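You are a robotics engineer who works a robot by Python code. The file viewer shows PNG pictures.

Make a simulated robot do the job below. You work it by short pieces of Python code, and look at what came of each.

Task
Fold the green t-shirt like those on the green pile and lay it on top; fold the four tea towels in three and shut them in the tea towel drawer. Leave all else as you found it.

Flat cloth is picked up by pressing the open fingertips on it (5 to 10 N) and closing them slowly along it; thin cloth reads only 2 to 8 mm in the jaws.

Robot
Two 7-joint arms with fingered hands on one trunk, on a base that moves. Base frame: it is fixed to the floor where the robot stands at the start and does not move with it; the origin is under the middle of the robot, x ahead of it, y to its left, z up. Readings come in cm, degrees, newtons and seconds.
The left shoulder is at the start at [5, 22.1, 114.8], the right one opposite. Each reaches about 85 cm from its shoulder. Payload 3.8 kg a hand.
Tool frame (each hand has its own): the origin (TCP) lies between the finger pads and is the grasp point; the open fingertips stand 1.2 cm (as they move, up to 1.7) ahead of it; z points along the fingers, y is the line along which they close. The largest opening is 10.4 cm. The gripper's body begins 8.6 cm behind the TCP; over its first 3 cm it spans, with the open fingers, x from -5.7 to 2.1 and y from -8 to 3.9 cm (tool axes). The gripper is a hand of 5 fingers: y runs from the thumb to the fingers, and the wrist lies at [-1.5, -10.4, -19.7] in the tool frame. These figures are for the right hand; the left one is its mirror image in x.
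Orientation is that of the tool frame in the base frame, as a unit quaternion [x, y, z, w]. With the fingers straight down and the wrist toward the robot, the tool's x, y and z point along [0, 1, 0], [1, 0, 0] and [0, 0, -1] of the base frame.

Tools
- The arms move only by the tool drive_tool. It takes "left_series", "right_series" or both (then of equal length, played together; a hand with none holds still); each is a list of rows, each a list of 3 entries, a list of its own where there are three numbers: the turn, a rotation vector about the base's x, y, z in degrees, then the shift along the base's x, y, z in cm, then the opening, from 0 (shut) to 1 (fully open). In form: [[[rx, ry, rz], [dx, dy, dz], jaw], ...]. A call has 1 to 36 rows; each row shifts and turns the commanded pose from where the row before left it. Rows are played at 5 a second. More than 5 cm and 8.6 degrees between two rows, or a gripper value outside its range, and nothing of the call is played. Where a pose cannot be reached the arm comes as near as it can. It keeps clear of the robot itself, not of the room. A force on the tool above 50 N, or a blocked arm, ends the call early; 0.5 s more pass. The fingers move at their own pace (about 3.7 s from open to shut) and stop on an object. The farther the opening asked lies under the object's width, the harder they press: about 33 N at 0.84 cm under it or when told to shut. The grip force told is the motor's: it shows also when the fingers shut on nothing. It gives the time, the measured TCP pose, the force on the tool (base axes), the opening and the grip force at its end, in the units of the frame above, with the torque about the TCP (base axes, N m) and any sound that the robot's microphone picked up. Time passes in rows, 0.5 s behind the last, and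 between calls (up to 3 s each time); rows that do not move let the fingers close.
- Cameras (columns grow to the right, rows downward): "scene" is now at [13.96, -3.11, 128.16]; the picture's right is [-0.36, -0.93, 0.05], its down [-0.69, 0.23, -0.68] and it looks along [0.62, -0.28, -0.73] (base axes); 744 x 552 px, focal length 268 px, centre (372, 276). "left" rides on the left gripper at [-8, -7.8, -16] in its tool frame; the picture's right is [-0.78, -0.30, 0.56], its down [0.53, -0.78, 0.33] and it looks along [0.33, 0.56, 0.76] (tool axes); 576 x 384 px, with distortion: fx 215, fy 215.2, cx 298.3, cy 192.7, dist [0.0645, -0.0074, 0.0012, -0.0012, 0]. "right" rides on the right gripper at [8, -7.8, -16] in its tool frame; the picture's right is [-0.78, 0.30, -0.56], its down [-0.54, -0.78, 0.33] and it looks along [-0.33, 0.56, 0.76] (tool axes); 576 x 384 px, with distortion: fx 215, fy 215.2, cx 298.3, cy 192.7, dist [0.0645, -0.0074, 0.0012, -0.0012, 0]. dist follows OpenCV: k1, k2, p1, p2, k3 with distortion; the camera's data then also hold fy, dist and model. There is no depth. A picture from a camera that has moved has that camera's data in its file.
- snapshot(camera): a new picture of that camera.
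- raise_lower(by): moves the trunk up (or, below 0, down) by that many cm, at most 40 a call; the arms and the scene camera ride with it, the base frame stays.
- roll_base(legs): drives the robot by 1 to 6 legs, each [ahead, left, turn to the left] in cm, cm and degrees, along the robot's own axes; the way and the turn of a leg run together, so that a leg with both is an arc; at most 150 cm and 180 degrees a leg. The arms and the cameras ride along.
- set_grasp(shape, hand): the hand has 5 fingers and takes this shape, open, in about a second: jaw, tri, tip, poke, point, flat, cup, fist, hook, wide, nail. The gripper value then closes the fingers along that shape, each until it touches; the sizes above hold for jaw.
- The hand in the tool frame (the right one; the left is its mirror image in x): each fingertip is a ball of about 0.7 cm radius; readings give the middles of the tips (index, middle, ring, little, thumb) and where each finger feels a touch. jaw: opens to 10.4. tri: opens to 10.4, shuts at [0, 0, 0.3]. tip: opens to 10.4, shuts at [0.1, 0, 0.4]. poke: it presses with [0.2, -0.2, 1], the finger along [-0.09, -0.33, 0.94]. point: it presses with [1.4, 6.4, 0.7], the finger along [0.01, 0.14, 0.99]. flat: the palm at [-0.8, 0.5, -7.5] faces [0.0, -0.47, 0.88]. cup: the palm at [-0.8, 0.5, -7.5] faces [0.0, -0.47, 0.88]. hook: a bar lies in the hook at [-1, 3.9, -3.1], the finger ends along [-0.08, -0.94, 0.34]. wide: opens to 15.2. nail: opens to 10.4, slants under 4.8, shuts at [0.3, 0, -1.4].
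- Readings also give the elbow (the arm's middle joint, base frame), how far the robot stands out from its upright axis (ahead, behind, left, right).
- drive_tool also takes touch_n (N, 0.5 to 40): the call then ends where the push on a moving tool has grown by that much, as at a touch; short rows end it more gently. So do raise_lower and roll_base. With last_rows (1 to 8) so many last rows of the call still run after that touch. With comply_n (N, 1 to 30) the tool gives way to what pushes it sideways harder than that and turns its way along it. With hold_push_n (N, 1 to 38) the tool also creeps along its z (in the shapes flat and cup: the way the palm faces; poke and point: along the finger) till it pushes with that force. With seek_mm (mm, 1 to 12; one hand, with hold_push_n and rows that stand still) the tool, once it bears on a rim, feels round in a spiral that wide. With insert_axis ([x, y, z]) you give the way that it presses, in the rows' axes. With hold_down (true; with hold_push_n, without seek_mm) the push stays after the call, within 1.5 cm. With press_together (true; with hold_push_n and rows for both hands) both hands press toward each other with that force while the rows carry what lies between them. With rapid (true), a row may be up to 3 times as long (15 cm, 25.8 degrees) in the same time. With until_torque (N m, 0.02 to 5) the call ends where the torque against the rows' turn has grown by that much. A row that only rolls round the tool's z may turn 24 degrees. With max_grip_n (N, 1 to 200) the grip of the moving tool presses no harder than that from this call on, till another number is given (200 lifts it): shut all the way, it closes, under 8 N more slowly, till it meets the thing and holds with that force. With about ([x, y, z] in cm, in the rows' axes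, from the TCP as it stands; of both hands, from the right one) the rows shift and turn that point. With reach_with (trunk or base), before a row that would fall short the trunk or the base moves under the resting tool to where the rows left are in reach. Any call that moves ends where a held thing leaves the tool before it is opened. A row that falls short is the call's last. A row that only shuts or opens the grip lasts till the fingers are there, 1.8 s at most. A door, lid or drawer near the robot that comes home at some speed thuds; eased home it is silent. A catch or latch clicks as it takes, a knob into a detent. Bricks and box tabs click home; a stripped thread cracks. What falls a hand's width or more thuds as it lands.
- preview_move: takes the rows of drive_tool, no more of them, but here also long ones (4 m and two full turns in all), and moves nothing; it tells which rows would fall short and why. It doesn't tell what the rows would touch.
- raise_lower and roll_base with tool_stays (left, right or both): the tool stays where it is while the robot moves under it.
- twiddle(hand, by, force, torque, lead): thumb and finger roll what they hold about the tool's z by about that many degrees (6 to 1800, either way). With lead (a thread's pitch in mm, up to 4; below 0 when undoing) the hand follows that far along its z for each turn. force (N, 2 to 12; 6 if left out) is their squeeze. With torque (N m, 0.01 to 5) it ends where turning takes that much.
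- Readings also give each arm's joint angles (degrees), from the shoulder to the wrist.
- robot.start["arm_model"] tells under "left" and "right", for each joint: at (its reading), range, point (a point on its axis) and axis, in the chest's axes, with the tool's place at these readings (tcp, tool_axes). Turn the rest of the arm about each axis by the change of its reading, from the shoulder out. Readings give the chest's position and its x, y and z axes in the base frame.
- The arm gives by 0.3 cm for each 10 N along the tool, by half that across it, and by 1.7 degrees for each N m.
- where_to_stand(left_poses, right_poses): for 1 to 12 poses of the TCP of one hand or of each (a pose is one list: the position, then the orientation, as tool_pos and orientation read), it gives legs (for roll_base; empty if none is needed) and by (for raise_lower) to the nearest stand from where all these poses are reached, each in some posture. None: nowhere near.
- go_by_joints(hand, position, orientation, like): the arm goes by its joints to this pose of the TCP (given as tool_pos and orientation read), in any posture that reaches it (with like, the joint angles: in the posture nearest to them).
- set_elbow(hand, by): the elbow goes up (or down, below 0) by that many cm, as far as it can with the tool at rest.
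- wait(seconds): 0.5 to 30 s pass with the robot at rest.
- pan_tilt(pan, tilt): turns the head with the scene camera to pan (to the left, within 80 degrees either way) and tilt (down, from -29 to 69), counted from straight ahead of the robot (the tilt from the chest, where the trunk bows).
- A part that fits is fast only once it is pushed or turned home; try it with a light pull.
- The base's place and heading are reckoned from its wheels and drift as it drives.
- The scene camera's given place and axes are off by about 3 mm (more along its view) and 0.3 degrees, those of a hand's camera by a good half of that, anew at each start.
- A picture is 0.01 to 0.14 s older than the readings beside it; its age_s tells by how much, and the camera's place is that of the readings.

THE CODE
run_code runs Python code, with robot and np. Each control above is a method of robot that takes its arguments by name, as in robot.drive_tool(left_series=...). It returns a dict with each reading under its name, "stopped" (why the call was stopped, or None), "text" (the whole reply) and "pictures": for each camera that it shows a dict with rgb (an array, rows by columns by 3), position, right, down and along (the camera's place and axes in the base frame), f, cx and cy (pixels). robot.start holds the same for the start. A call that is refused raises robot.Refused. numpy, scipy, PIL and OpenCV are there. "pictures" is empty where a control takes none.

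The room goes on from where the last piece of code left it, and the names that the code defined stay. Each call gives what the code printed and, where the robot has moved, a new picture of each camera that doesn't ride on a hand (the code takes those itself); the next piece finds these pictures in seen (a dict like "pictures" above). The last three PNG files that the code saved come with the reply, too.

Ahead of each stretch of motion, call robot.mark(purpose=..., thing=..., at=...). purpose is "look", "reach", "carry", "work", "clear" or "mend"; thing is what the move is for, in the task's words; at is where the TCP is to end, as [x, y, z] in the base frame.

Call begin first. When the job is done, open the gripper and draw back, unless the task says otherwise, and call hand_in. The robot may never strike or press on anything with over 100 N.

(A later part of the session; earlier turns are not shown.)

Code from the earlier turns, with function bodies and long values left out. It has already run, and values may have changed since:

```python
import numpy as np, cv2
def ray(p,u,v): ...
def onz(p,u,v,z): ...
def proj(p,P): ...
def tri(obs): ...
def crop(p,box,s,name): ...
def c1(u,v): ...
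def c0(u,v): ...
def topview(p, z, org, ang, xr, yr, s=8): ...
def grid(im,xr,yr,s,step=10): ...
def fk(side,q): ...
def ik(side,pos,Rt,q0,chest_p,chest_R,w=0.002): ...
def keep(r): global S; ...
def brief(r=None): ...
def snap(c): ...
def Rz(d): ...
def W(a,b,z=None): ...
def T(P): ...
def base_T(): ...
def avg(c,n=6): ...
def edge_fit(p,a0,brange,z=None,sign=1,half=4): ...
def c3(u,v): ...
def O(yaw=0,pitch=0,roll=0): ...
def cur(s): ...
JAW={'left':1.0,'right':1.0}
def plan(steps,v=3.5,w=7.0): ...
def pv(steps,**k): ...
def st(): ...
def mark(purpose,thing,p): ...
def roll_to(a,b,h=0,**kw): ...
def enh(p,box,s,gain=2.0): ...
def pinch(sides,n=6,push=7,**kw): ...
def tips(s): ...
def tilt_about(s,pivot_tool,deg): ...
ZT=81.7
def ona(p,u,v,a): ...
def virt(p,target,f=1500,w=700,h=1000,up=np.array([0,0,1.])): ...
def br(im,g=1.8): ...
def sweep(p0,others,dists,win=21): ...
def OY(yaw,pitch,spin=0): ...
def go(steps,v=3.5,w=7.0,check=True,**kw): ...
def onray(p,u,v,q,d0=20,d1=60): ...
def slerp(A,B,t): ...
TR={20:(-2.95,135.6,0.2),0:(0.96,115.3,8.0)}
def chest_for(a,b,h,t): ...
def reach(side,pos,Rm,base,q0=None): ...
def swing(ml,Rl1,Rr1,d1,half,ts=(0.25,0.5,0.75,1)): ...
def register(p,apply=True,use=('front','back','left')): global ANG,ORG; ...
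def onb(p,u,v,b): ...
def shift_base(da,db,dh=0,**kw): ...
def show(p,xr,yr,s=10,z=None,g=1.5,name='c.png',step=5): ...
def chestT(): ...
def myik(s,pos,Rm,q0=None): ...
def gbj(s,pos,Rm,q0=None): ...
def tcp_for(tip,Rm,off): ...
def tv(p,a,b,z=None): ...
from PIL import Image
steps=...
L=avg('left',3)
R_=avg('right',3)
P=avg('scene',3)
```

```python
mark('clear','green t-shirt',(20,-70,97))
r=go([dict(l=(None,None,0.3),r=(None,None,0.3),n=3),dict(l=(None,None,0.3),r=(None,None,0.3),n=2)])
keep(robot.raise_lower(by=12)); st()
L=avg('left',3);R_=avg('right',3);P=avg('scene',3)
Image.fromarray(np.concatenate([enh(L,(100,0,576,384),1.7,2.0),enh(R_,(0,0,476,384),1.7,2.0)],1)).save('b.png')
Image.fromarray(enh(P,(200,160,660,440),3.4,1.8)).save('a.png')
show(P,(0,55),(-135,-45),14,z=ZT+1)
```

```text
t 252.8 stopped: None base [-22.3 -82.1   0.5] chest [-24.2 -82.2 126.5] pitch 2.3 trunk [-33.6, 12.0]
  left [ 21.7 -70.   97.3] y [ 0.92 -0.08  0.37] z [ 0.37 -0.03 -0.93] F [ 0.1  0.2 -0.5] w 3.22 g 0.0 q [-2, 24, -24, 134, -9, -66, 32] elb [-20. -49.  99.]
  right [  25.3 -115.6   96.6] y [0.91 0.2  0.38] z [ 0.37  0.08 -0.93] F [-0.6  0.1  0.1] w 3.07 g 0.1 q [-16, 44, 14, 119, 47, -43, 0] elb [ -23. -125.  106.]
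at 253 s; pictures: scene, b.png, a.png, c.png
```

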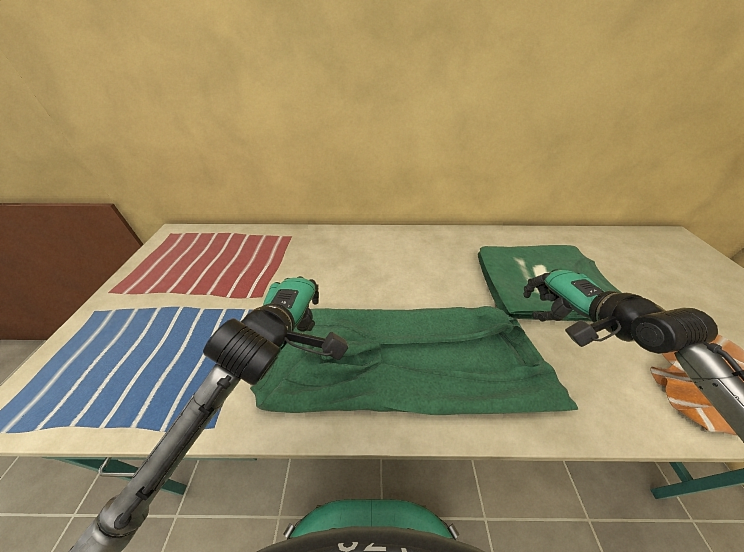

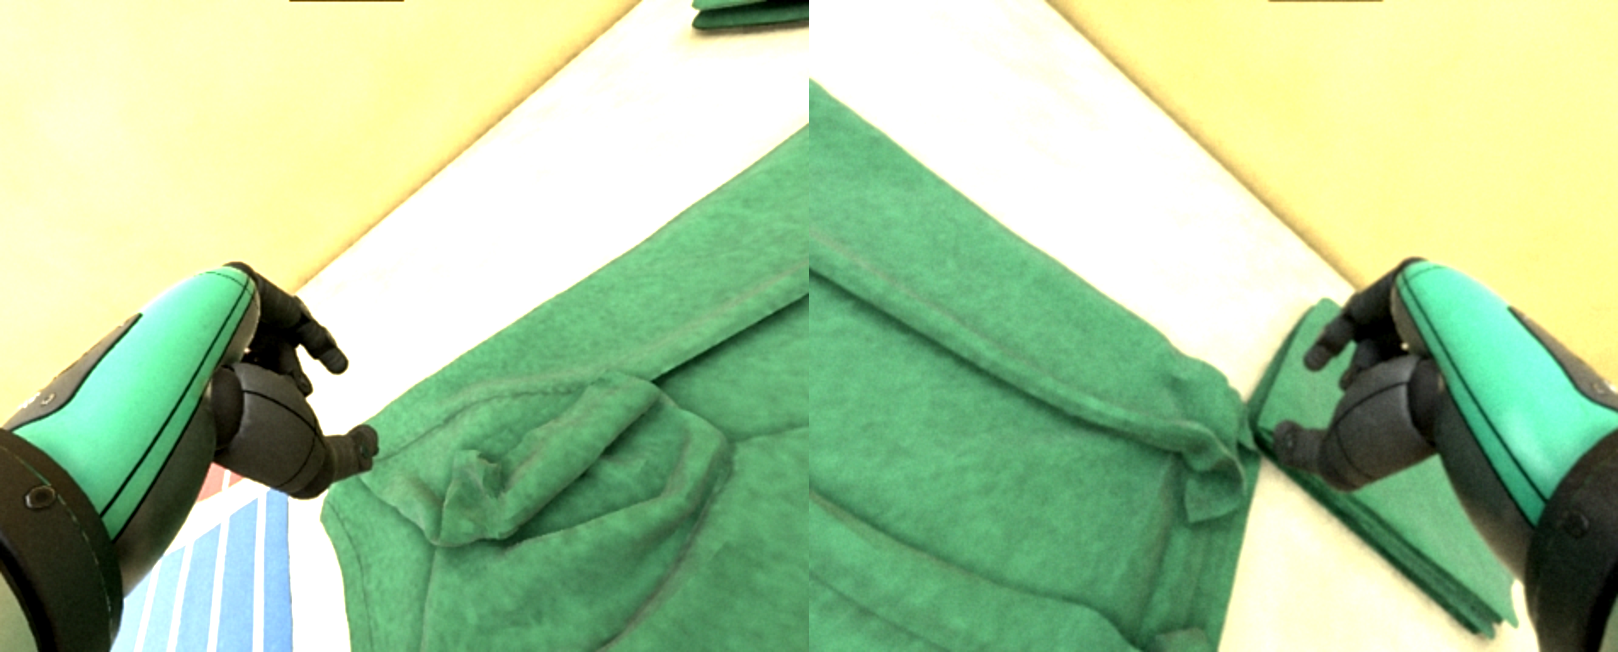

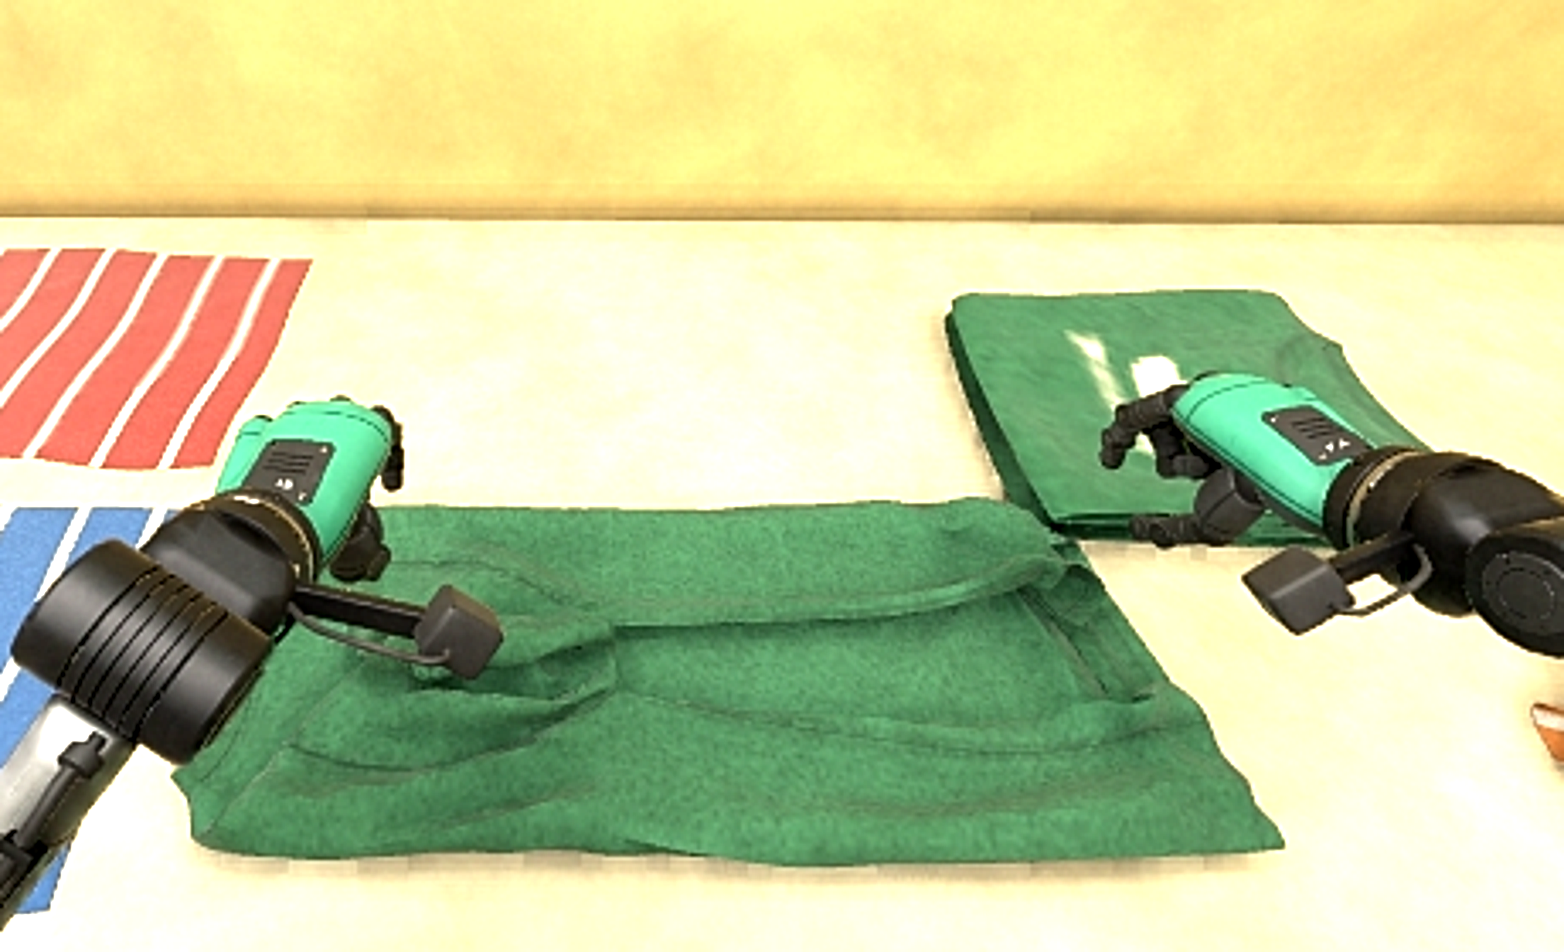

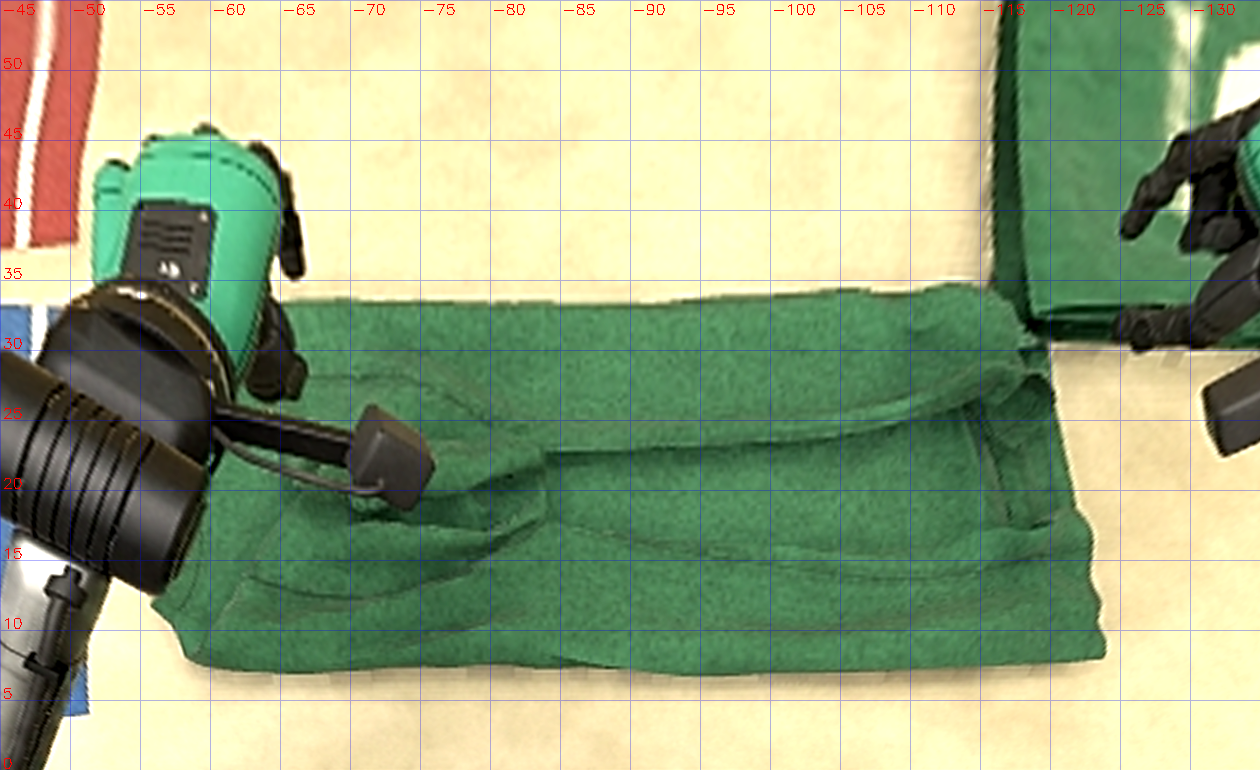

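```python
show(L,(0,42),(-90,-45),20,z=ZT+0.8,name='a.png')
show(R_,(0,45),(-130,-90),20,z=ZT+0.8,name='b.png')
print(TR)
for base in [(-22,-82,0,11),(-24,-82,0,20),(-26,-85,10,20),(-28,-85,15,15)]:
    print(base)
    for pl,pr,Rl,Rr in [((9.5,-60,83),(31.5,-61.5,83),OY(-45,10),OY(45,0)),((9.5,-80,110),(31.5,-80,110),OY(-45,10),OY(45,10)),((9.5,-111,86),(31.5,-110,86),OY(-45,0),OY(45,20))]:
        print('  L',reach('left',np.array(pl),Rl,base),'\n  R',reach('right',np.array(pr),Rr,base))
print(robot.start['arm_model']['left'])
```

```text
{20: (-2.95, 135.6, 0.2), 0: (0.96, 115.3, 8.0)}
(-22, -82, 0, 11)
  L ([4, 84, -51, 125, 25, -9, 29], np.float64(0.0), [-17.0, -31.0, 121.0], [1.0, -49.0, 101.0]) 
  R ([52, -20, -52, 36, 26, -45, 1], np.float64(0.0), [2.0, -92.0, 110.0], [25.0, -70.0, 103.0])
  L ([43, 34, -40, 142, 49, -92, 29], np.float64(3.2), [-1.0, -45.0, 108.0], [4.0, -71.0, 129.0]) 
  R ([58, 22, -44, 101, 50, -76, 9], np.float64(0.0), [5.0, -113.0, 112.0], [23.0, -91.0, 128.0])
  L ([32, -17, -73, 77, 3, -69, 34], np.float64(0.0), [-6.0, -71.0, 103.0], [3.0, -103.0, 106.0]) 
  R ([14, 35, -5, 81, 83, -55, -62], np.float64(0.0), [-12.0, -121.0, 103.0], [21.0, -123.0, 101.0])
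(-24, -82, 0, 20)
  L ([22, 68, -75, 102, 34, -3, 16], np.float64(0.0), [-17.0, -34.0, 123.0], [1.0, -49.0, 101.0]) 
  R ([55, -21, -90, 17, 66, -23, 0], np.float64(5.0), [-2.0, -91.0, 120.0], [21.0, -73.0, 104.0])
  L ([27, 46, -48, 140, 35, -69, 26], np.float64(0.0), [-11.0, -41.0, 117.0], [1.0, -69.0, 128.0]) 
  R ([49, 20, -47, 89, 47, -63, 1], np.float64(0.0), [-1.0, -112.0, 118.0], [23.0, -91.0, 128.0])
  L ([30, -21, -73, 52, 3, -49, 33], np.float64(0.0), [-9.0, -73.0, 113.0], [3.0, -103.0, 106.0]) 
  R ([24, 22, -2, 49, 81, -55, -86], np.float64(0.0), [-9.0, -115.0, 112.0], [21.0, -123.0, 101.0])
(-26, -85, 10, 20)
  L ([1, 43, -30, 91, 79, -36, -57], np.float64(0.0), [-29.0, -44.0, 113.0], [1.0, -49.0, 101.0]) 
  R ([53, -20, -48, 11, 33, -24, -6], np.float64(5.0), [-1.0, -91.0, 121.0], [21.0, -73.0, 104.0])
  L ([34, 40, -50, 131, 45, -66, 14], np.float64(0.0), [-17.0, -44.0, 117.0], [1.0, -69.0, 128.0]) 
  R ([47, 27, -43, 92, 45, -63, 7], np.float64(0.0), [2.0, -114.0, 119.0], [23.0, -91.0, 128.0])
  L ([40, -21, -90, 52, 20, -44, 35], np.float64(0.7), [-10.0, -73.0, 115.0], [3.0, -102.0, 106.0]) 
  R ([13, 26, 4, 59, 83, -51, -79], np.float64(0.0), [-10.0, -118.0, 111.0], [21.0, -123.0, 101.0])
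(-28, -85, 15, 15)
  L ([13, 44, -36, 95, 76, -42, -49], np.float64(0.0), [-30.0, -43.0, 109.0], [1.0, -49.0, 101.0]) 
  R ([59, -17, -40, 11, 31, -31, -7], np.float64(1.8), [0.0, -89.0, 118.0], [24.0, -71.0, 103.0])
  L ([45, 31, -50, 127, 51, -74, 13], np.float64(0.0), [-16.0, -46.0, 113.0], [1.0, -69.0, 128.0]) 
  R ([51, 32, -38, 96, 48, -69, 9], np.float64(0.0), [3.0, -114.0, 115.0], [23.0, -91.0, 128.0])
  L ([45, -21, -90, 61, 25, -49, 32], np.float64(1.6), [-11.0, -71.0, 111.0], [2.0, -101.0, 106.0]) 
  R ([7, 33, 9, 73, 83, -52, -68], np.float64(0.0), [-12.0, -120.0, 106.0], [21.0, -123.0, 101.0])
{'at': [14.5, 4.37, -52.93, 123.38, -21.7, -100.58, 45.94], 'range': [[-66.0, 170.0], [-23.0, 147.0], [-147.0, 147.0], [2.0, 144.0], [-164.0, 164.0], [-115.0, 115.0], [-172.0, 172.0]], 'point': [[3.98, 15.22, 0.02], [3.98, 22.12, 0.02], [6.17, 22.79, -8.44], [13.05, 21.99, -27.89], [18.44, 13.47, -23.75], [26.53, -2.28, -10.18], [30.39, -2.24, -14.1]], 'axis': [[0.0, -1.0, 0.0001], [0.9681, 0.0, 0.2505], [-0.2498, -0.076, 0.9653], [-0.761, -0.601, -0.2443], [-0.3625, 0.7061, -0.6082], [-0.5082, -0.6968, -0.5062], [-0.7015, -0.0061, 0.7127]], 'slides': [False, False, False, False, False, False, False], 'tcp': [39.48, -3.65, -28.37], 'tool_axes': [[-0.0057, 1.0, 0.003], [0.9913, 0.0053, 0.1313], [0.1313, 0.0037, -0.9913]]}
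at 253 s; pictures: a.png, b.png
```

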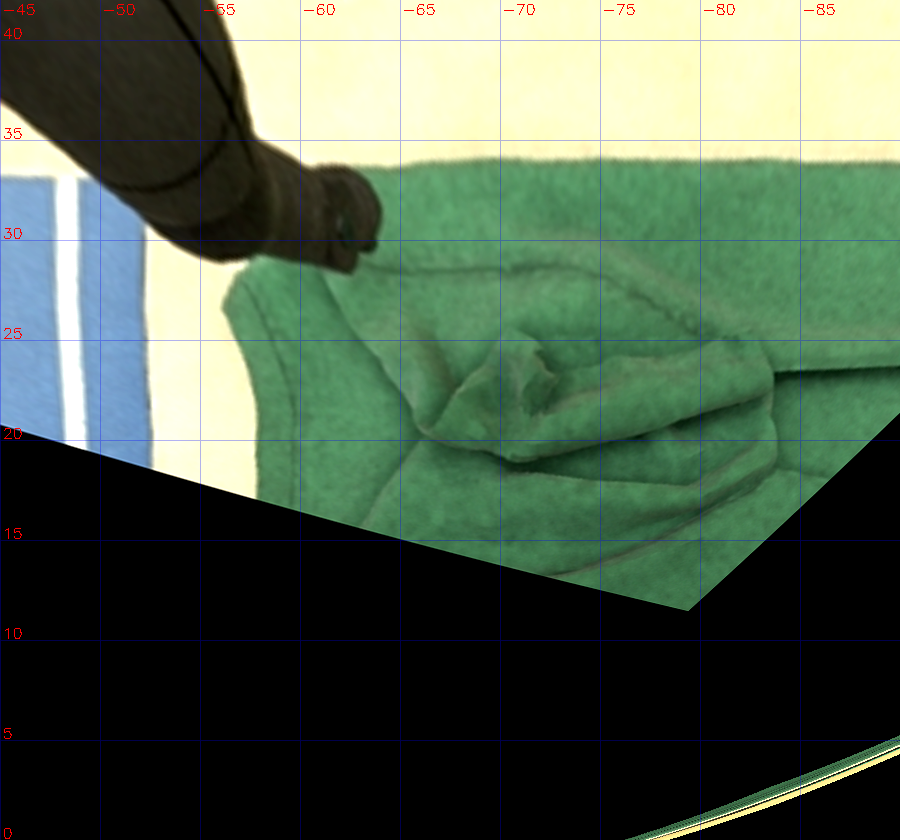

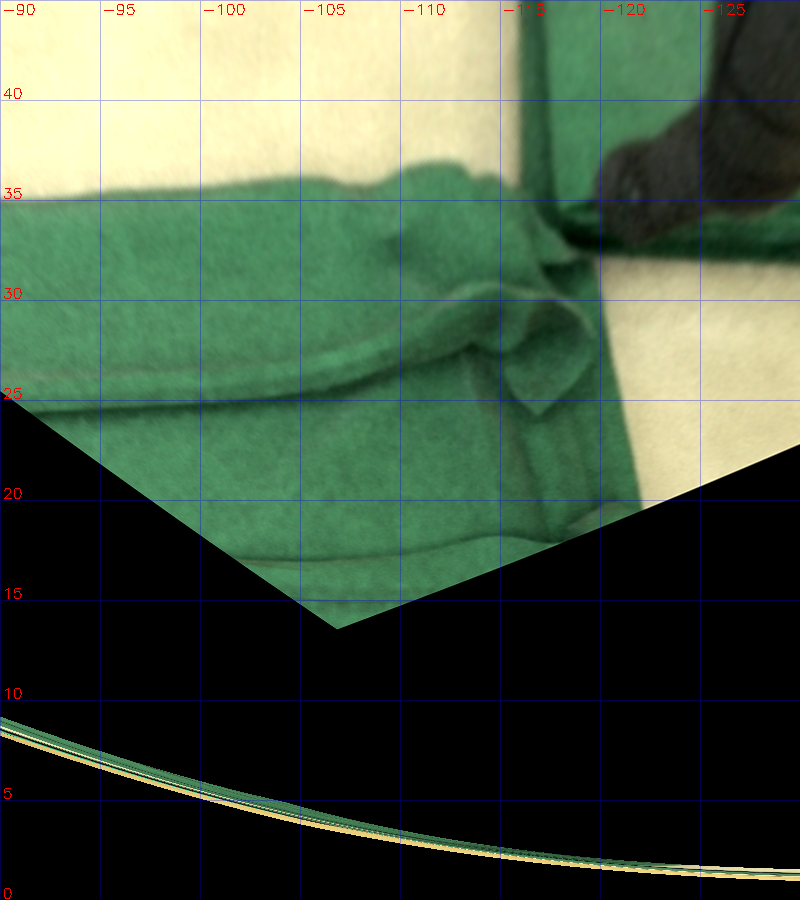

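```python
TR[11]=(-1.9,126.5,2.3); TR[-1]=(1.3,114.3,8.7)
import itertools,time
t0=time.time()
res=[]
for a,b,h,t in itertools.product((-23,-26),(-78,-82),(0,10,20),(8,14)):
    base=(a,b,h,t); es=[]; qs=[]
    for pl,pr,Rl,Rr in [((9.3,-60,83),(31.8,-61.5,83),OY(-45,10),OY(45,0)),((9.3,-80,111),(31.8,-80,111),OY(-60,0),OY(45,10)),((9.3,-110,86),(31.8,-109,86),OY(-65,0),OY(45,15))]:
        ql=reach('left',np.array(pl),Rl,base); qr=reach('right',np.array(pr),Rr,base)
        es+= [ql[1],qr[1]]; qs+=[(ql[0][1],ql[0][3]),(qr[0][1],qr[0][3])]
    res.append((round(sum(es),1),base,qs))
for x in sorted(res,key=lambda x:x[0])[:12]: print(x)
print(time.time()-t0)
```

```text
(np.float64(0.0), (-23, -78, 0, 8), [(82, 131), (-10, 52), (28, 133), (25, 100), (-20, 70), (40, 80)])
(np.float64(0.0), (-23, -78, 0, 14), [(71, 119), (-19, 26), (31, 133), (26, 97), (-21, 58), (33, 66)])
(np.float64(0.0), (-23, -82, 0, 8), [(89, 128), (-19, 38), (36, 137), (19, 97), (-12, 81), (41, 84)])
(np.float64(0.0), (-23, -82, 10, 8), [(73, 123), (-3, 57), (25, 129), (33, 107), (-20, 73), (43, 93)])
(np.float64(0.0), (-23, -82, 10, 14), [(64, 111), (-10, 37), (29, 129), (34, 105), (-21, 63), (39, 81)])
(np.float64(0.0), (-26, -78, 0, 8), [(77, 126), (-16, 36), (27, 128), (22, 92), (-21, 64), (36, 71)])
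(np.float64(0.0), (-26, -82, 10, 8), [(66, 118), (-7, 45), (23, 123), (30, 99), (-21, 67), (43, 85)])
(np.float64(0.8), (-26, -82, 0, 8), [(84, 124), (-21, 22), (34, 131), (16, 89), (-13, 76), (37, 76)])
(np.float64(1.0), (-26, -82, 10, 14), [(57, 106), (-20, 11), (26, 123), (31, 97), (-21, 57), (37, 73)])
(np.float64(1.6), (-23, -82, 0, 14), [(78, 117), (-21, 21), (40, 137), (20, 95), (-13, 71), (33, 71)])
(np.float64(1.9), (-26, -78, 0, 14), [(69, 114), (-21, 13), (30, 127), (22, 89), (-21, 52), (29, 56)])
(np.float64(2.3), (-23, -78, 10, 8), [(67, 125), (4, 67), (18, 126), (39, 109), (-21, 70), (40, 88)])
7.47508978843689
at 253 s; pictures: none, as the robot has not moved
```

```python
A=np.array
def fold_path(bl0,br0,apex=-80,H=110,end=(-110,-109)):
    return [dict(l=(A([9.3,bl0-3,92]),OY(-48,8),None),r=(A([31.8,br0-3,92]),OY(45,0),None)),
      dict(l=(A([9.3,-70,103]),OY(-55,4),None),r=(A([31.8,-70.5,103]),OY(45,5),None)),
      dict(l=(A([9.3,apex,H]),OY(-60,0),None),r=(A([31.8,apex,H]),OY(45,10),None)),
      dict(l=(A([9.3,-96,101]),OY(-62,0),None),r=(A([31.8,-95.5,101]),OY(45,13),None)),
      dict(l=(A([9.3,end[0],86]),OY(-65,0),None),r=(A([31.8,end[1],86]),OY(45,15),None))]
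app=[dict(l=(A([9.3,-60,90]),OY(-45,10),0.5),r=(A([31.8,-61.5,90]),OY(45,0),0.5)),dict(l=(A([9.3,-60,83]),None,None),r=(A([31.8,-61.5,83]),None,None))]
t=pv(app); t=pv(app+fold_path(-60,-61.5))
```

```text
23 rows: left hand would fall short: row 8 (row 8: joint 4 at its end (1 is at the shoulder); short by 1.1 cm and 2.0 degrees; another posture of the arm reaches the last pose; with reach_with the robot looks for a place from which the rows are in reach)
left fingertips at the last pose, as now bent (base frame): [[70.7, -73.2, 83.1], [69.2, -69.8, 87.8], [70.1, -68.5, 88.5], [70.9, -67.6, 89.1], [67.9, -69.6, 82.4]]
right fingertips at the last pose, as now bent (base frame): [[93.2, -73.8, 82.7], [91.7, -76.0, 87.8], [92.6, -77.5, 88.7], [93.3, -78.5, 89.3], [89.7, -76.6, 82.8]]
46 rows: left hand would fall short: row 4, 5, 6, 15, 16 (row 4: joint 4 at its end (1 is at the shoulder); short by 1.1 cm and 2.0 degrees; another posture of the arm reaches the last pose; with reach_with the robot looks for a place from which the rows are in reach)
left fingertips at the last pose, as now bent (base frame): [[65.0, -123.3, 85.7], [65.0, -120.5, 90.9], [66.4, -119.7, 91.7], [67.5, -119.2, 92.3], [63.5, -119.0, 85.8]]
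right fingertips at the last pose, as now bent (base frame): [[88.5, -121.0, 86.3], [86.0, -124.1, 90.6], [86.7, -125.7, 91.3], [87.3, -126.8, 91.9], [85.1, -123.8, 85.2]]
at 253 s; pictures: scene
```

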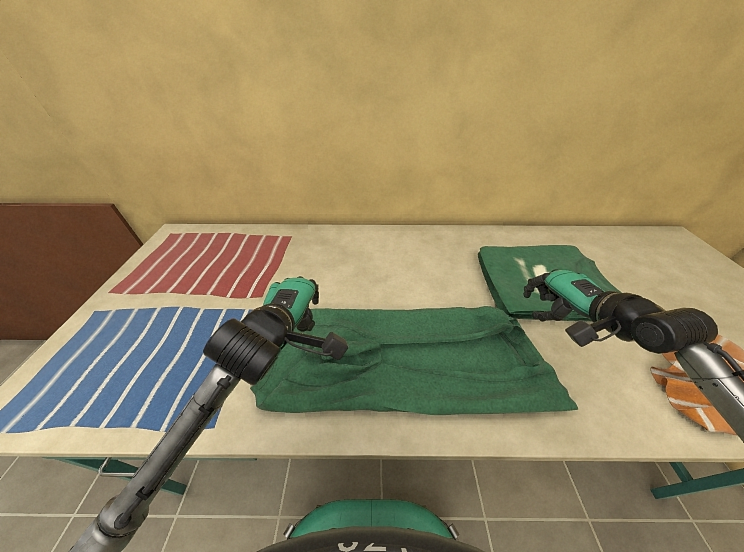

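```python
def fold_path(apex=-80,H=110,end=(-110,-109)):
    return [dict(l=(A([9.5,-64,91]),OY(-55,0),None),r=(A([32,-65,91]),OY(45,0),None)),
      dict(l=(A([10,-72,102]),OY(-65,-8),None),r=(A([32.3,-72.5,102]),OY(45,5),None)),
      dict(l=(A([10,apex,H]),OY(-65,-8),None),r=(A([32.3,apex,H]),OY(45,10),None)),
      dict(l=(A([9.5,-96,101]),OY(-65,-4),None),r=(A([32,-95.5,101]),OY(45,13),None)),
      dict(l=(A([9.3,end[0],86]),OY(-65,0),None),r=(A([31.8,end[1],86]),OY(45,15),None))]
app=[dict(l=(A([17,-65,94]),OY(-35,8),0.5),r=(A([31,-90,95]),OY(30,10),0.5)),dict(l=(A([9.3,-60,89]),OY(-48,6),0.5),r=(A([31.8,-61.5,89]),OY(45,0),0.5)),dict(l=(A([9.3,-60,83]),None,None),r=(A([31.8,-61.5,83]),None,None))]
t=pv(app); t=pv(app+fold_path())
```

```text
19 rows: every row is in reach
left fingertips at the last pose, as now bent (base frame): [[70.7, -73.3, 83.0], [69.5, -70.1, 87.9], [70.5, -68.9, 88.6], [71.4, -68.1, 89.2], [67.9, -69.6, 82.6]]
right fingertips at the last pose, as now bent (base frame): [[93.2, -73.8, 82.7], [91.7, -76.0, 87.8], [92.6, -77.5, 88.7], [93.2, -78.5, 89.3], [89.7, -76.6, 82.8]]
42 rows: every row is in reach
left fingertips at the last pose, as now bent (base frame): [[65.0, -123.3, 85.7], [65.0, -120.5, 90.9], [66.4, -119.7, 91.7], [67.5, -119.2, 92.3], [63.5, -119.0, 85.8]]
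right fingertips at the last pose, as now bent (base frame): [[88.5, -121.0, 86.3], [86.0, -124.1, 90.6], [86.7, -125.7, 91.4], [87.3, -126.8, 91.9], [85.1, -123.8, 85.3]]
at 253 s; pictures: scene
```

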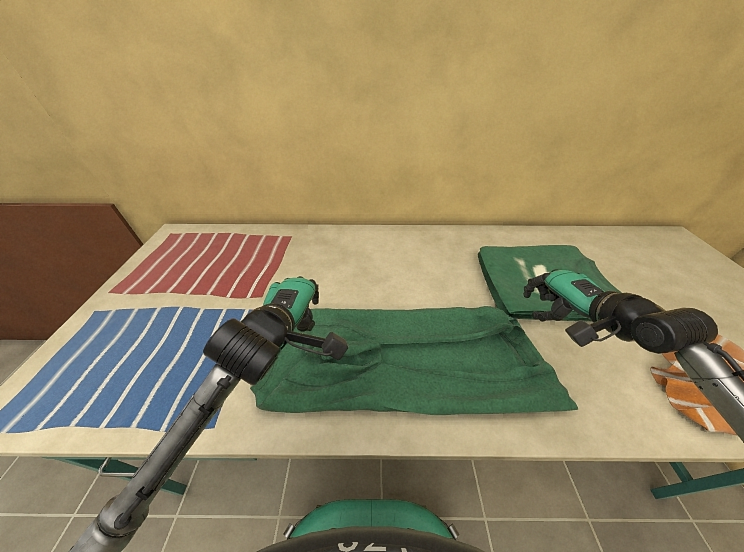

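```python
mark('reach','green t-shirt',(9.3,-60,88))
app[1]=dict(l=(A([9.3,-60,88]),OY(-48,6),0.5),r=(A([31.8,-61.5,88]),OY(45,0),0.5))
r=go(app[:2],v=4); st()
L=avg('left',3);R_=avg('right',3);P=avg('scene',3)
Image.fromarray(np.concatenate([enh(L,(100,60,500,384),2,2.0),enh(R_,(100,60,500,384),2,2.0)],1)).save('b.png')
ims=[show(p,(0,42),(-78,-48),18,z=ZT+0.7,name=None) for p in (P,L,R_)]
Image.fromarray(np.concatenate(ims,1)).save('c.png')
```

```text
t 256.4 stopped: None base [-22.3 -82.1   0.5] chest [-24.2 -82.3 126.5] pitch 2.3 trunk [-33.6, 12.0]
  left [  9.3 -60.   88.1] y [ 0.67 -0.74  0.1 ] z [ 0.07 -0.08 -0.99] F [ 0.1  0.3 -0.3] w 5.1 g 0.0 q [-34, 64, 4, 130, 67, -39, -23] elb [-26. -34. 114.]
  right [ 31.8 -61.6  88.1] y [ 0.71  0.71 -0.  ] z [-0. -0. -1.] F [-0.5  0.3 -0.3] w 5.05 g 0.0 q [59, -14, -66, 42, 40, -49, 9] elb [  4. -94. 112.]
   left joints allow a turn about the tool's z of [190.0, -100.0]
   right joints allow a turn about the tool's z of [30.0, -20.0]
at 256 s; pictures: scene, b.png, c.png
```

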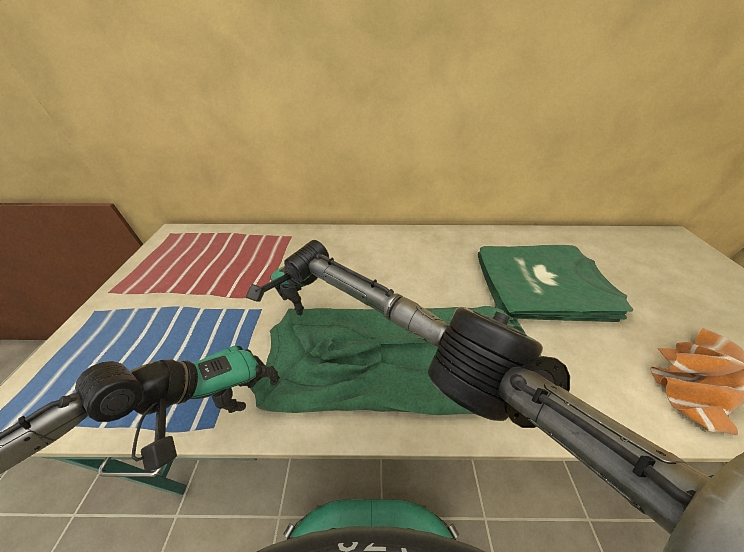

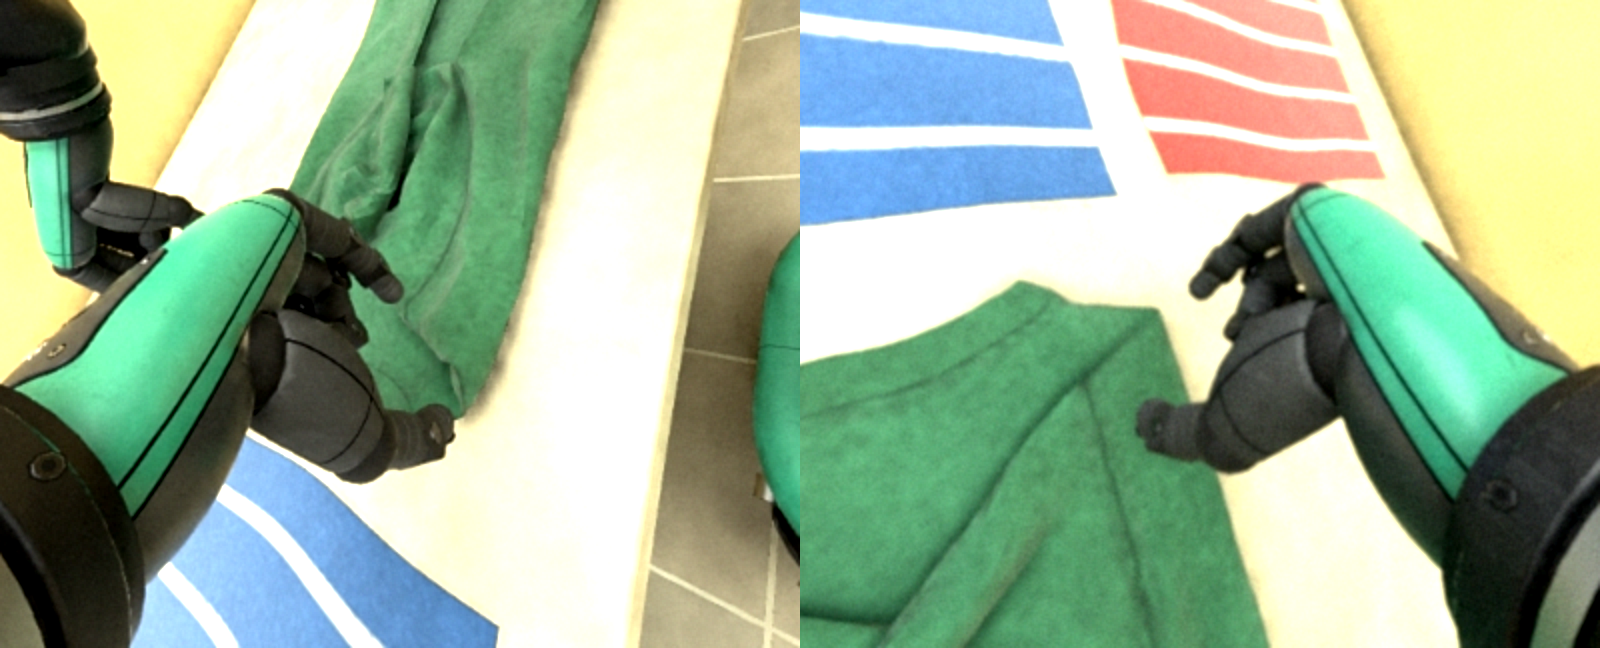

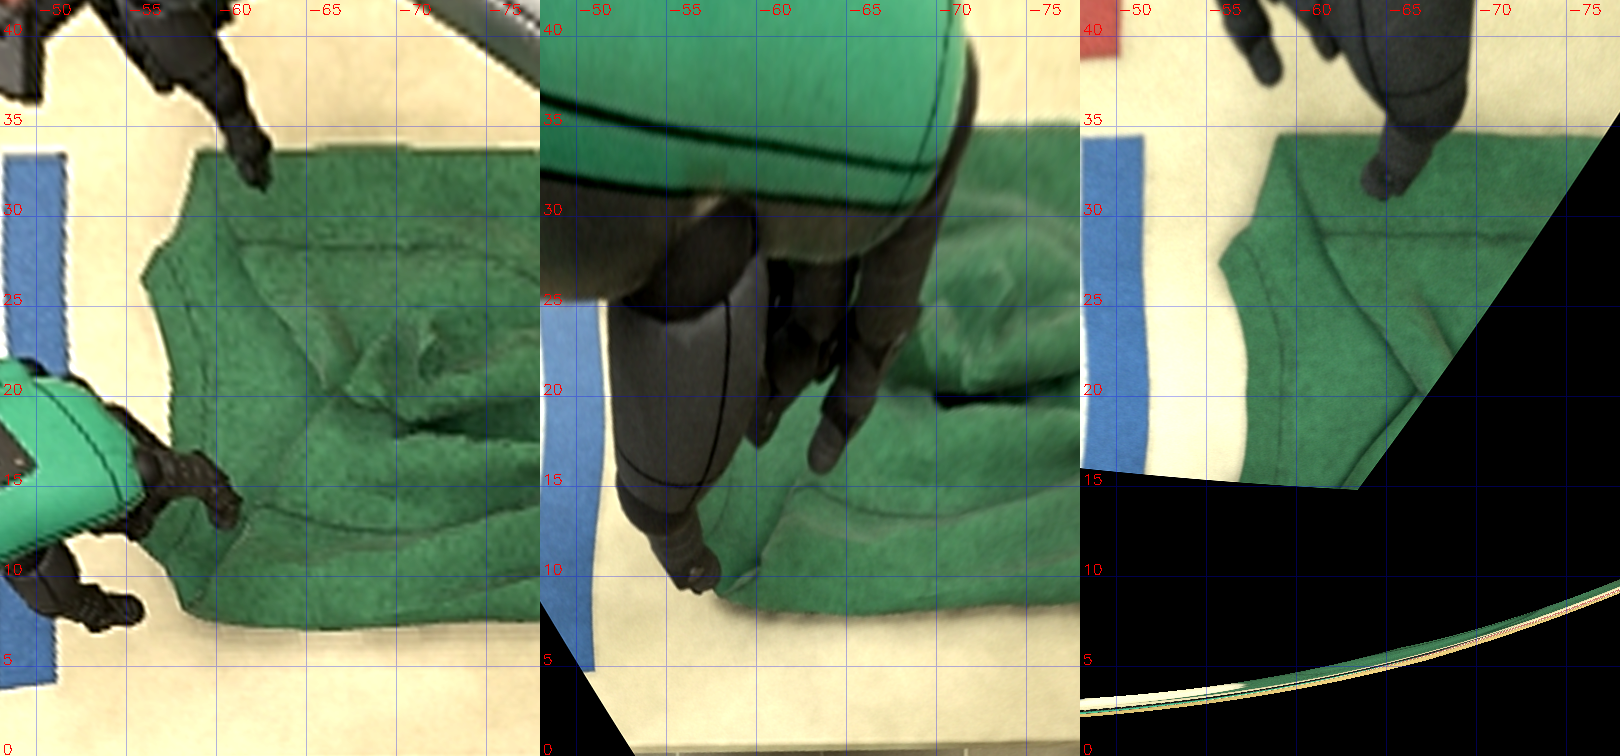

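```python
mark('reach','green t-shirt',(9.4,-60,83))
r=go([dict(l=(A([9.4,-60,84.3]),None,None),r=(A([32.6,-60.6,84.3]),None,None),v=2),dict(l=(A([9.4,-60,83.3]),None,None),r=(A([32.6,-60.6,83.4]),None,None),v=0.6)])
print(S['left_contact_force'],S['right_contact_force'])
def pinch2(sides,n=6,push=6,**kw):
    for k in range(3):
        r=pinch(sides,n=n,push=push,**kw)
        if not r['stopped']: break
        print('pinch stop:',r['stopped'])
        if 'left the tool' not in r['stopped']: break
        for s in sides: JAW[s]=max(0,S[s+'_width']/10.4-0.01)
        n=max(2,int(round(n*0.6)))
    return r
r=pinch2(['left','right'],n=7,push=6)
st()
L=avg('left',3);R_=avg('right',3);P=avg('scene',3)
Image.fromarray(np.concatenate([enh(L,(220,130,420,300),4,2.2),enh(R_,(170,130,370,300),4,2.2)],1)).save('b.png')
```

```text
Traceback (most recent call last):
  File "code95", line 2, in <module>
    r=go([dict(l=(A([9.4,-60,84.3]),None,None),r=(A([32.6,-60.6,84.3]),None,None),v=2),dict(l=(A([9.4,-60,83.3]),None,None),r=(A([32.6,-60.6,83.4]),None,None),v=0.6)])
  File "code33", line 10, in go
    if 'every row is in reach' not in t: raise RuntimeError(t[:700])
                                         ^^^^^^^^^^^^^^^^^^^^^^^^^^^
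RuntimeError: right hand would fall short: row 3, 4, 5 (row 3: the arm would meet the robot's body; short by 0.8 cm and 0.0 degrees; the last pose is in reach with the trunk moved by -10.0 cm; with reach_with the robot looks for a place from which the rows are in reach)
left fingertips at the last pose, as now bent (base frame): [[71.3, -74.1, 83.2], [69.5, -70.2, 87.9], [70.6, -68.9, 88.8], [71.5, -68.1, 89.4], [67.4, -68.7, 82.6]]
right fingertips at the last pose, as now bent (base frame): [[94.9, -72.1, 83.0], [92.7, -75.2, 88.1], [93.4, -76.6, 89.0], [94.1, -77.6, 89.6], [89.7, -76.4, 83.1]]
at 256 s; pictures: scene
```

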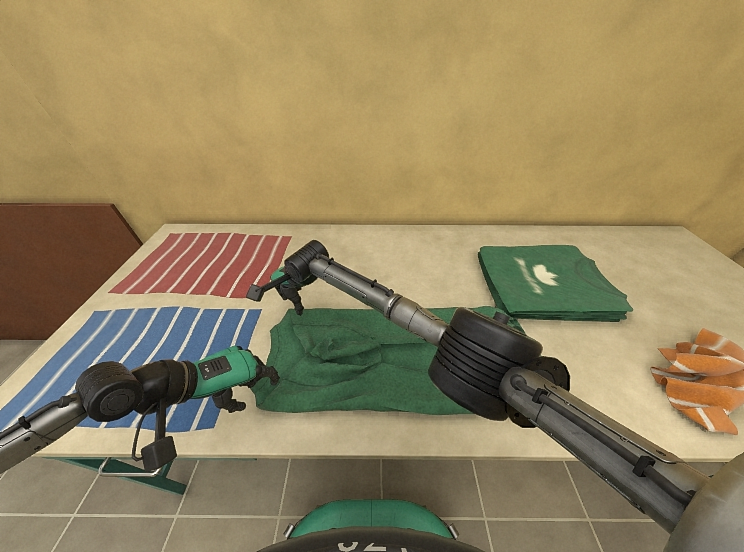

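```python
def pinch2(sides,n=6,push=6,**kw):
    for k in range(3):
        r=pinch(sides,n=n,push=push,**kw)
        if not r['stopped']: break
        print('pinch stop:',r['stopped'])
        if 'left the tool' not in r['stopped']: break
        for s in sides: JAW[s]=max(0,S[s+'_width']/10.4-0.01)
        n=max(2,int(round(n*0.6)))
    return r
keep(robot.raise_lower(by=-3))
r=go([dict(l=(A([9.4,-60,84.3]),None,None),r=(A([32.5,-60.7,84.3]),OY(43,0),None),n=2),dict(l=(A([9.4,-60,83.3]),None,None),r=(A([32.5,-60.7,83.4]),None,None),v=0.6)])
print(S['left_contact_force'],S['right_contact_force'])
r=pinch2(['left','right'],n=7,push=6)
st()
L=avg('left',3);R_=avg('right',3);P=avg('scene',3)
Image.fromarray(np.concatenate([enh(L,(220,130,420,300),4,2.2),enh(R_,(170,130,370,300),4,2.2)],1)).save('b.png')
```

```text
[0.1, 0.2, 0.5] [-0.3, 0.5, 4.7]
t 266.0 stopped: None base [-22.3 -82.1   0.5] chest [-23.7 -82.2 123.5] pitch 3.4 trunk [-30.6, 15.0]
  left [  9.5 -60.1  82.9] y [ 0.67 -0.74  0.11] z [ 0.07 -0.08 -0.99] F [-0.2 -0.1  4.8] w 1.04 g 33.3 q [-31, 65, -1, 128, 65, -34, -23] elb [-25. -34. 111.]
  right [ 32.4 -60.6  83.5] y [0.73 0.68 0.  ] z [-0.  0. -1.] F [-2.3  1.1  5.5] w 0.6 g 18.0 q [69, -17, -87, 34, 58, -40, 16] elb [  5. -93. 112.]
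   left_mean force [0.02, 0.05, 5.22]
   right_mean force [-1.04, 0.48, 5.93]
   left joints allow a turn about the tool's z of [190.0, -90.0]
   right joints allow a turn about the tool's z of [20.0, -10.0]
at 266 s; pictures: scene, b.png
```

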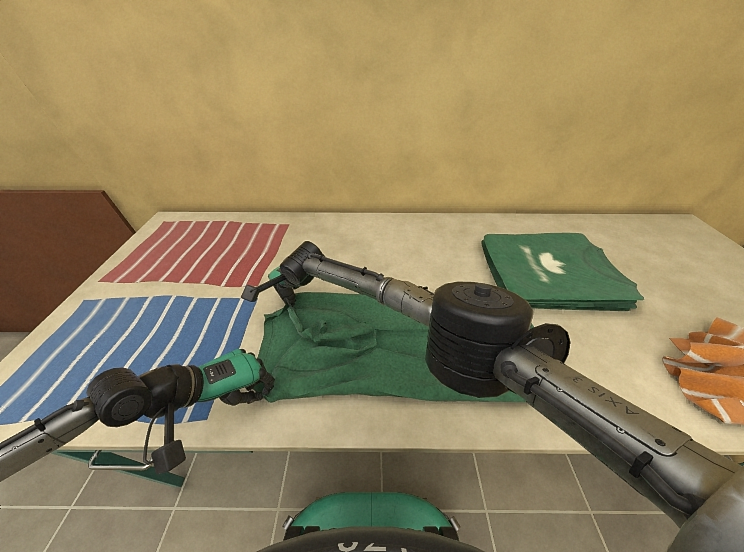

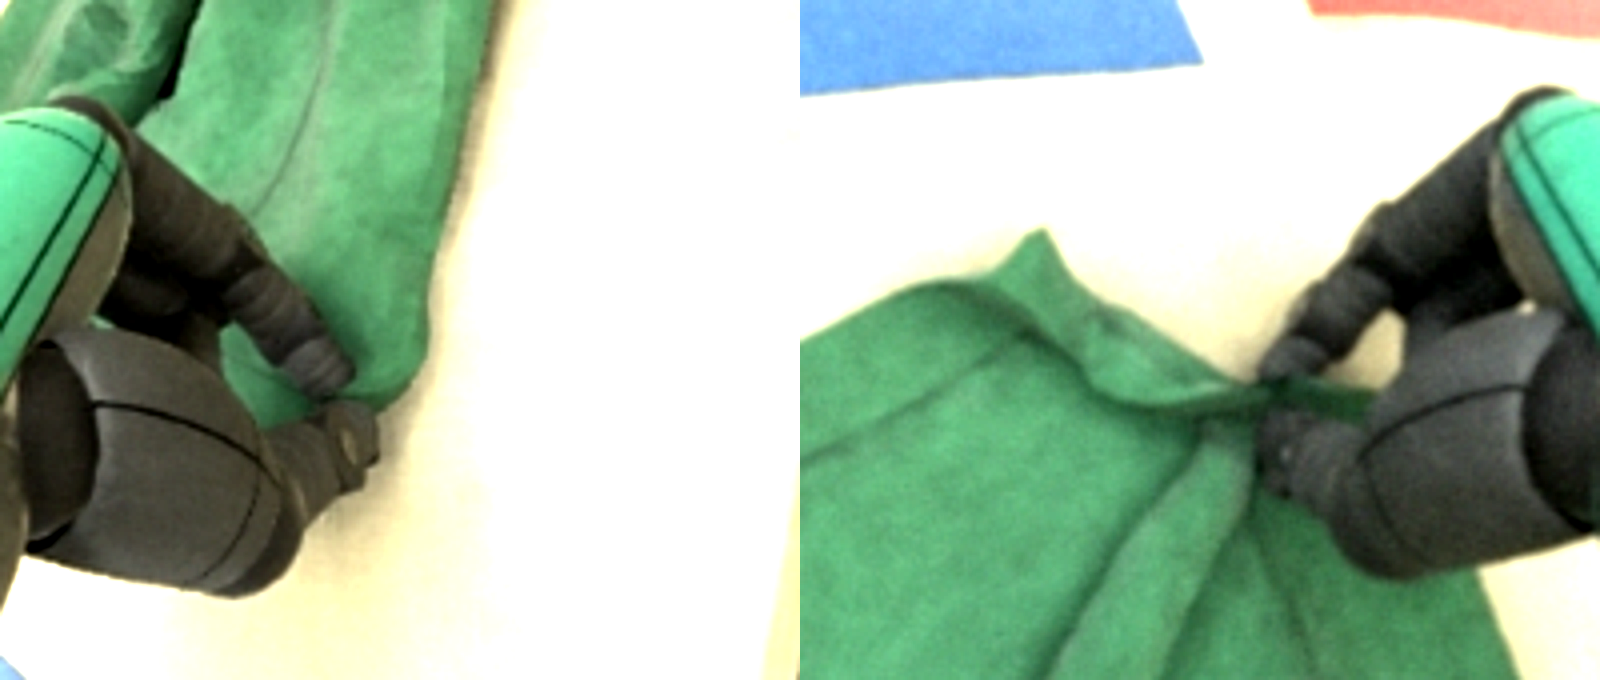

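```python
mark('work','green t-shirt',(9.5,-78,110))
keep(robot.raise_lower(by=4))
steps=[dict(l=(A([9.3,-64,93]),OY(-55,0),None),r=(A([32.8,-64.7,93]),OY(45,0),None),v=2.8),
      dict(l=(A([9.3,-71,103]),OY(-65,-8),None),r=(A([33,-71.5,103]),OY(45,5),None),v=2.8),
      dict(l=(A([9.3,-78,111]),OY(-65,-8),None),r=(A([33,-78,111]),OY(45,10),None),v=2.8)]
r=go(steps); st()
L=avg('left',3);R_=avg('right',3);P=avg('scene',3)
Image.fromarray(np.concatenate([enh(L,(0,0,576,384),1.4,2.0),enh(R_,(0,0,576,384),1.4,2.0)],1)).save('b.png')
Image.fromarray(enh(P,(200,160,660,460),3.4,1.8)).save('a.png')
show(P,(0,55),(-135,-45),12,z=ZT+1)
```

```text
t 270.2 stopped: None base [-22.3 -82.1   0.5] chest [-24.4 -82.1 127.5] pitch 2.0 trunk [-34.6, 11.0]
  left [  9.2 -78.  111.1] y [ 0.42 -0.9  -0.14] z [-0.06  0.12 -0.99] F [ 0.3  0.1 -0.7] w 0.99 g 32.6 q [50, 33, -40, 133, 70, -100, 12] elb [ -0. -45. 112.]
  right [ 32.9 -77.9 111.1] y [0.7  0.7  0.17] z [ 0.12  0.12 -0.99] F [-0.8  0.4 -0.9] w 0.57 g 17.8 q [82, 29, -75, 92, 67, -56, 20] elb [   6. -116.  123.]
   left joints allow a turn about the tool's z of [110.0, -180.0]
   right joints allow a turn about the tool's z of [140.0, -90.0]
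at 271 s; pictures: scene, b.png, a.png, c.png
```

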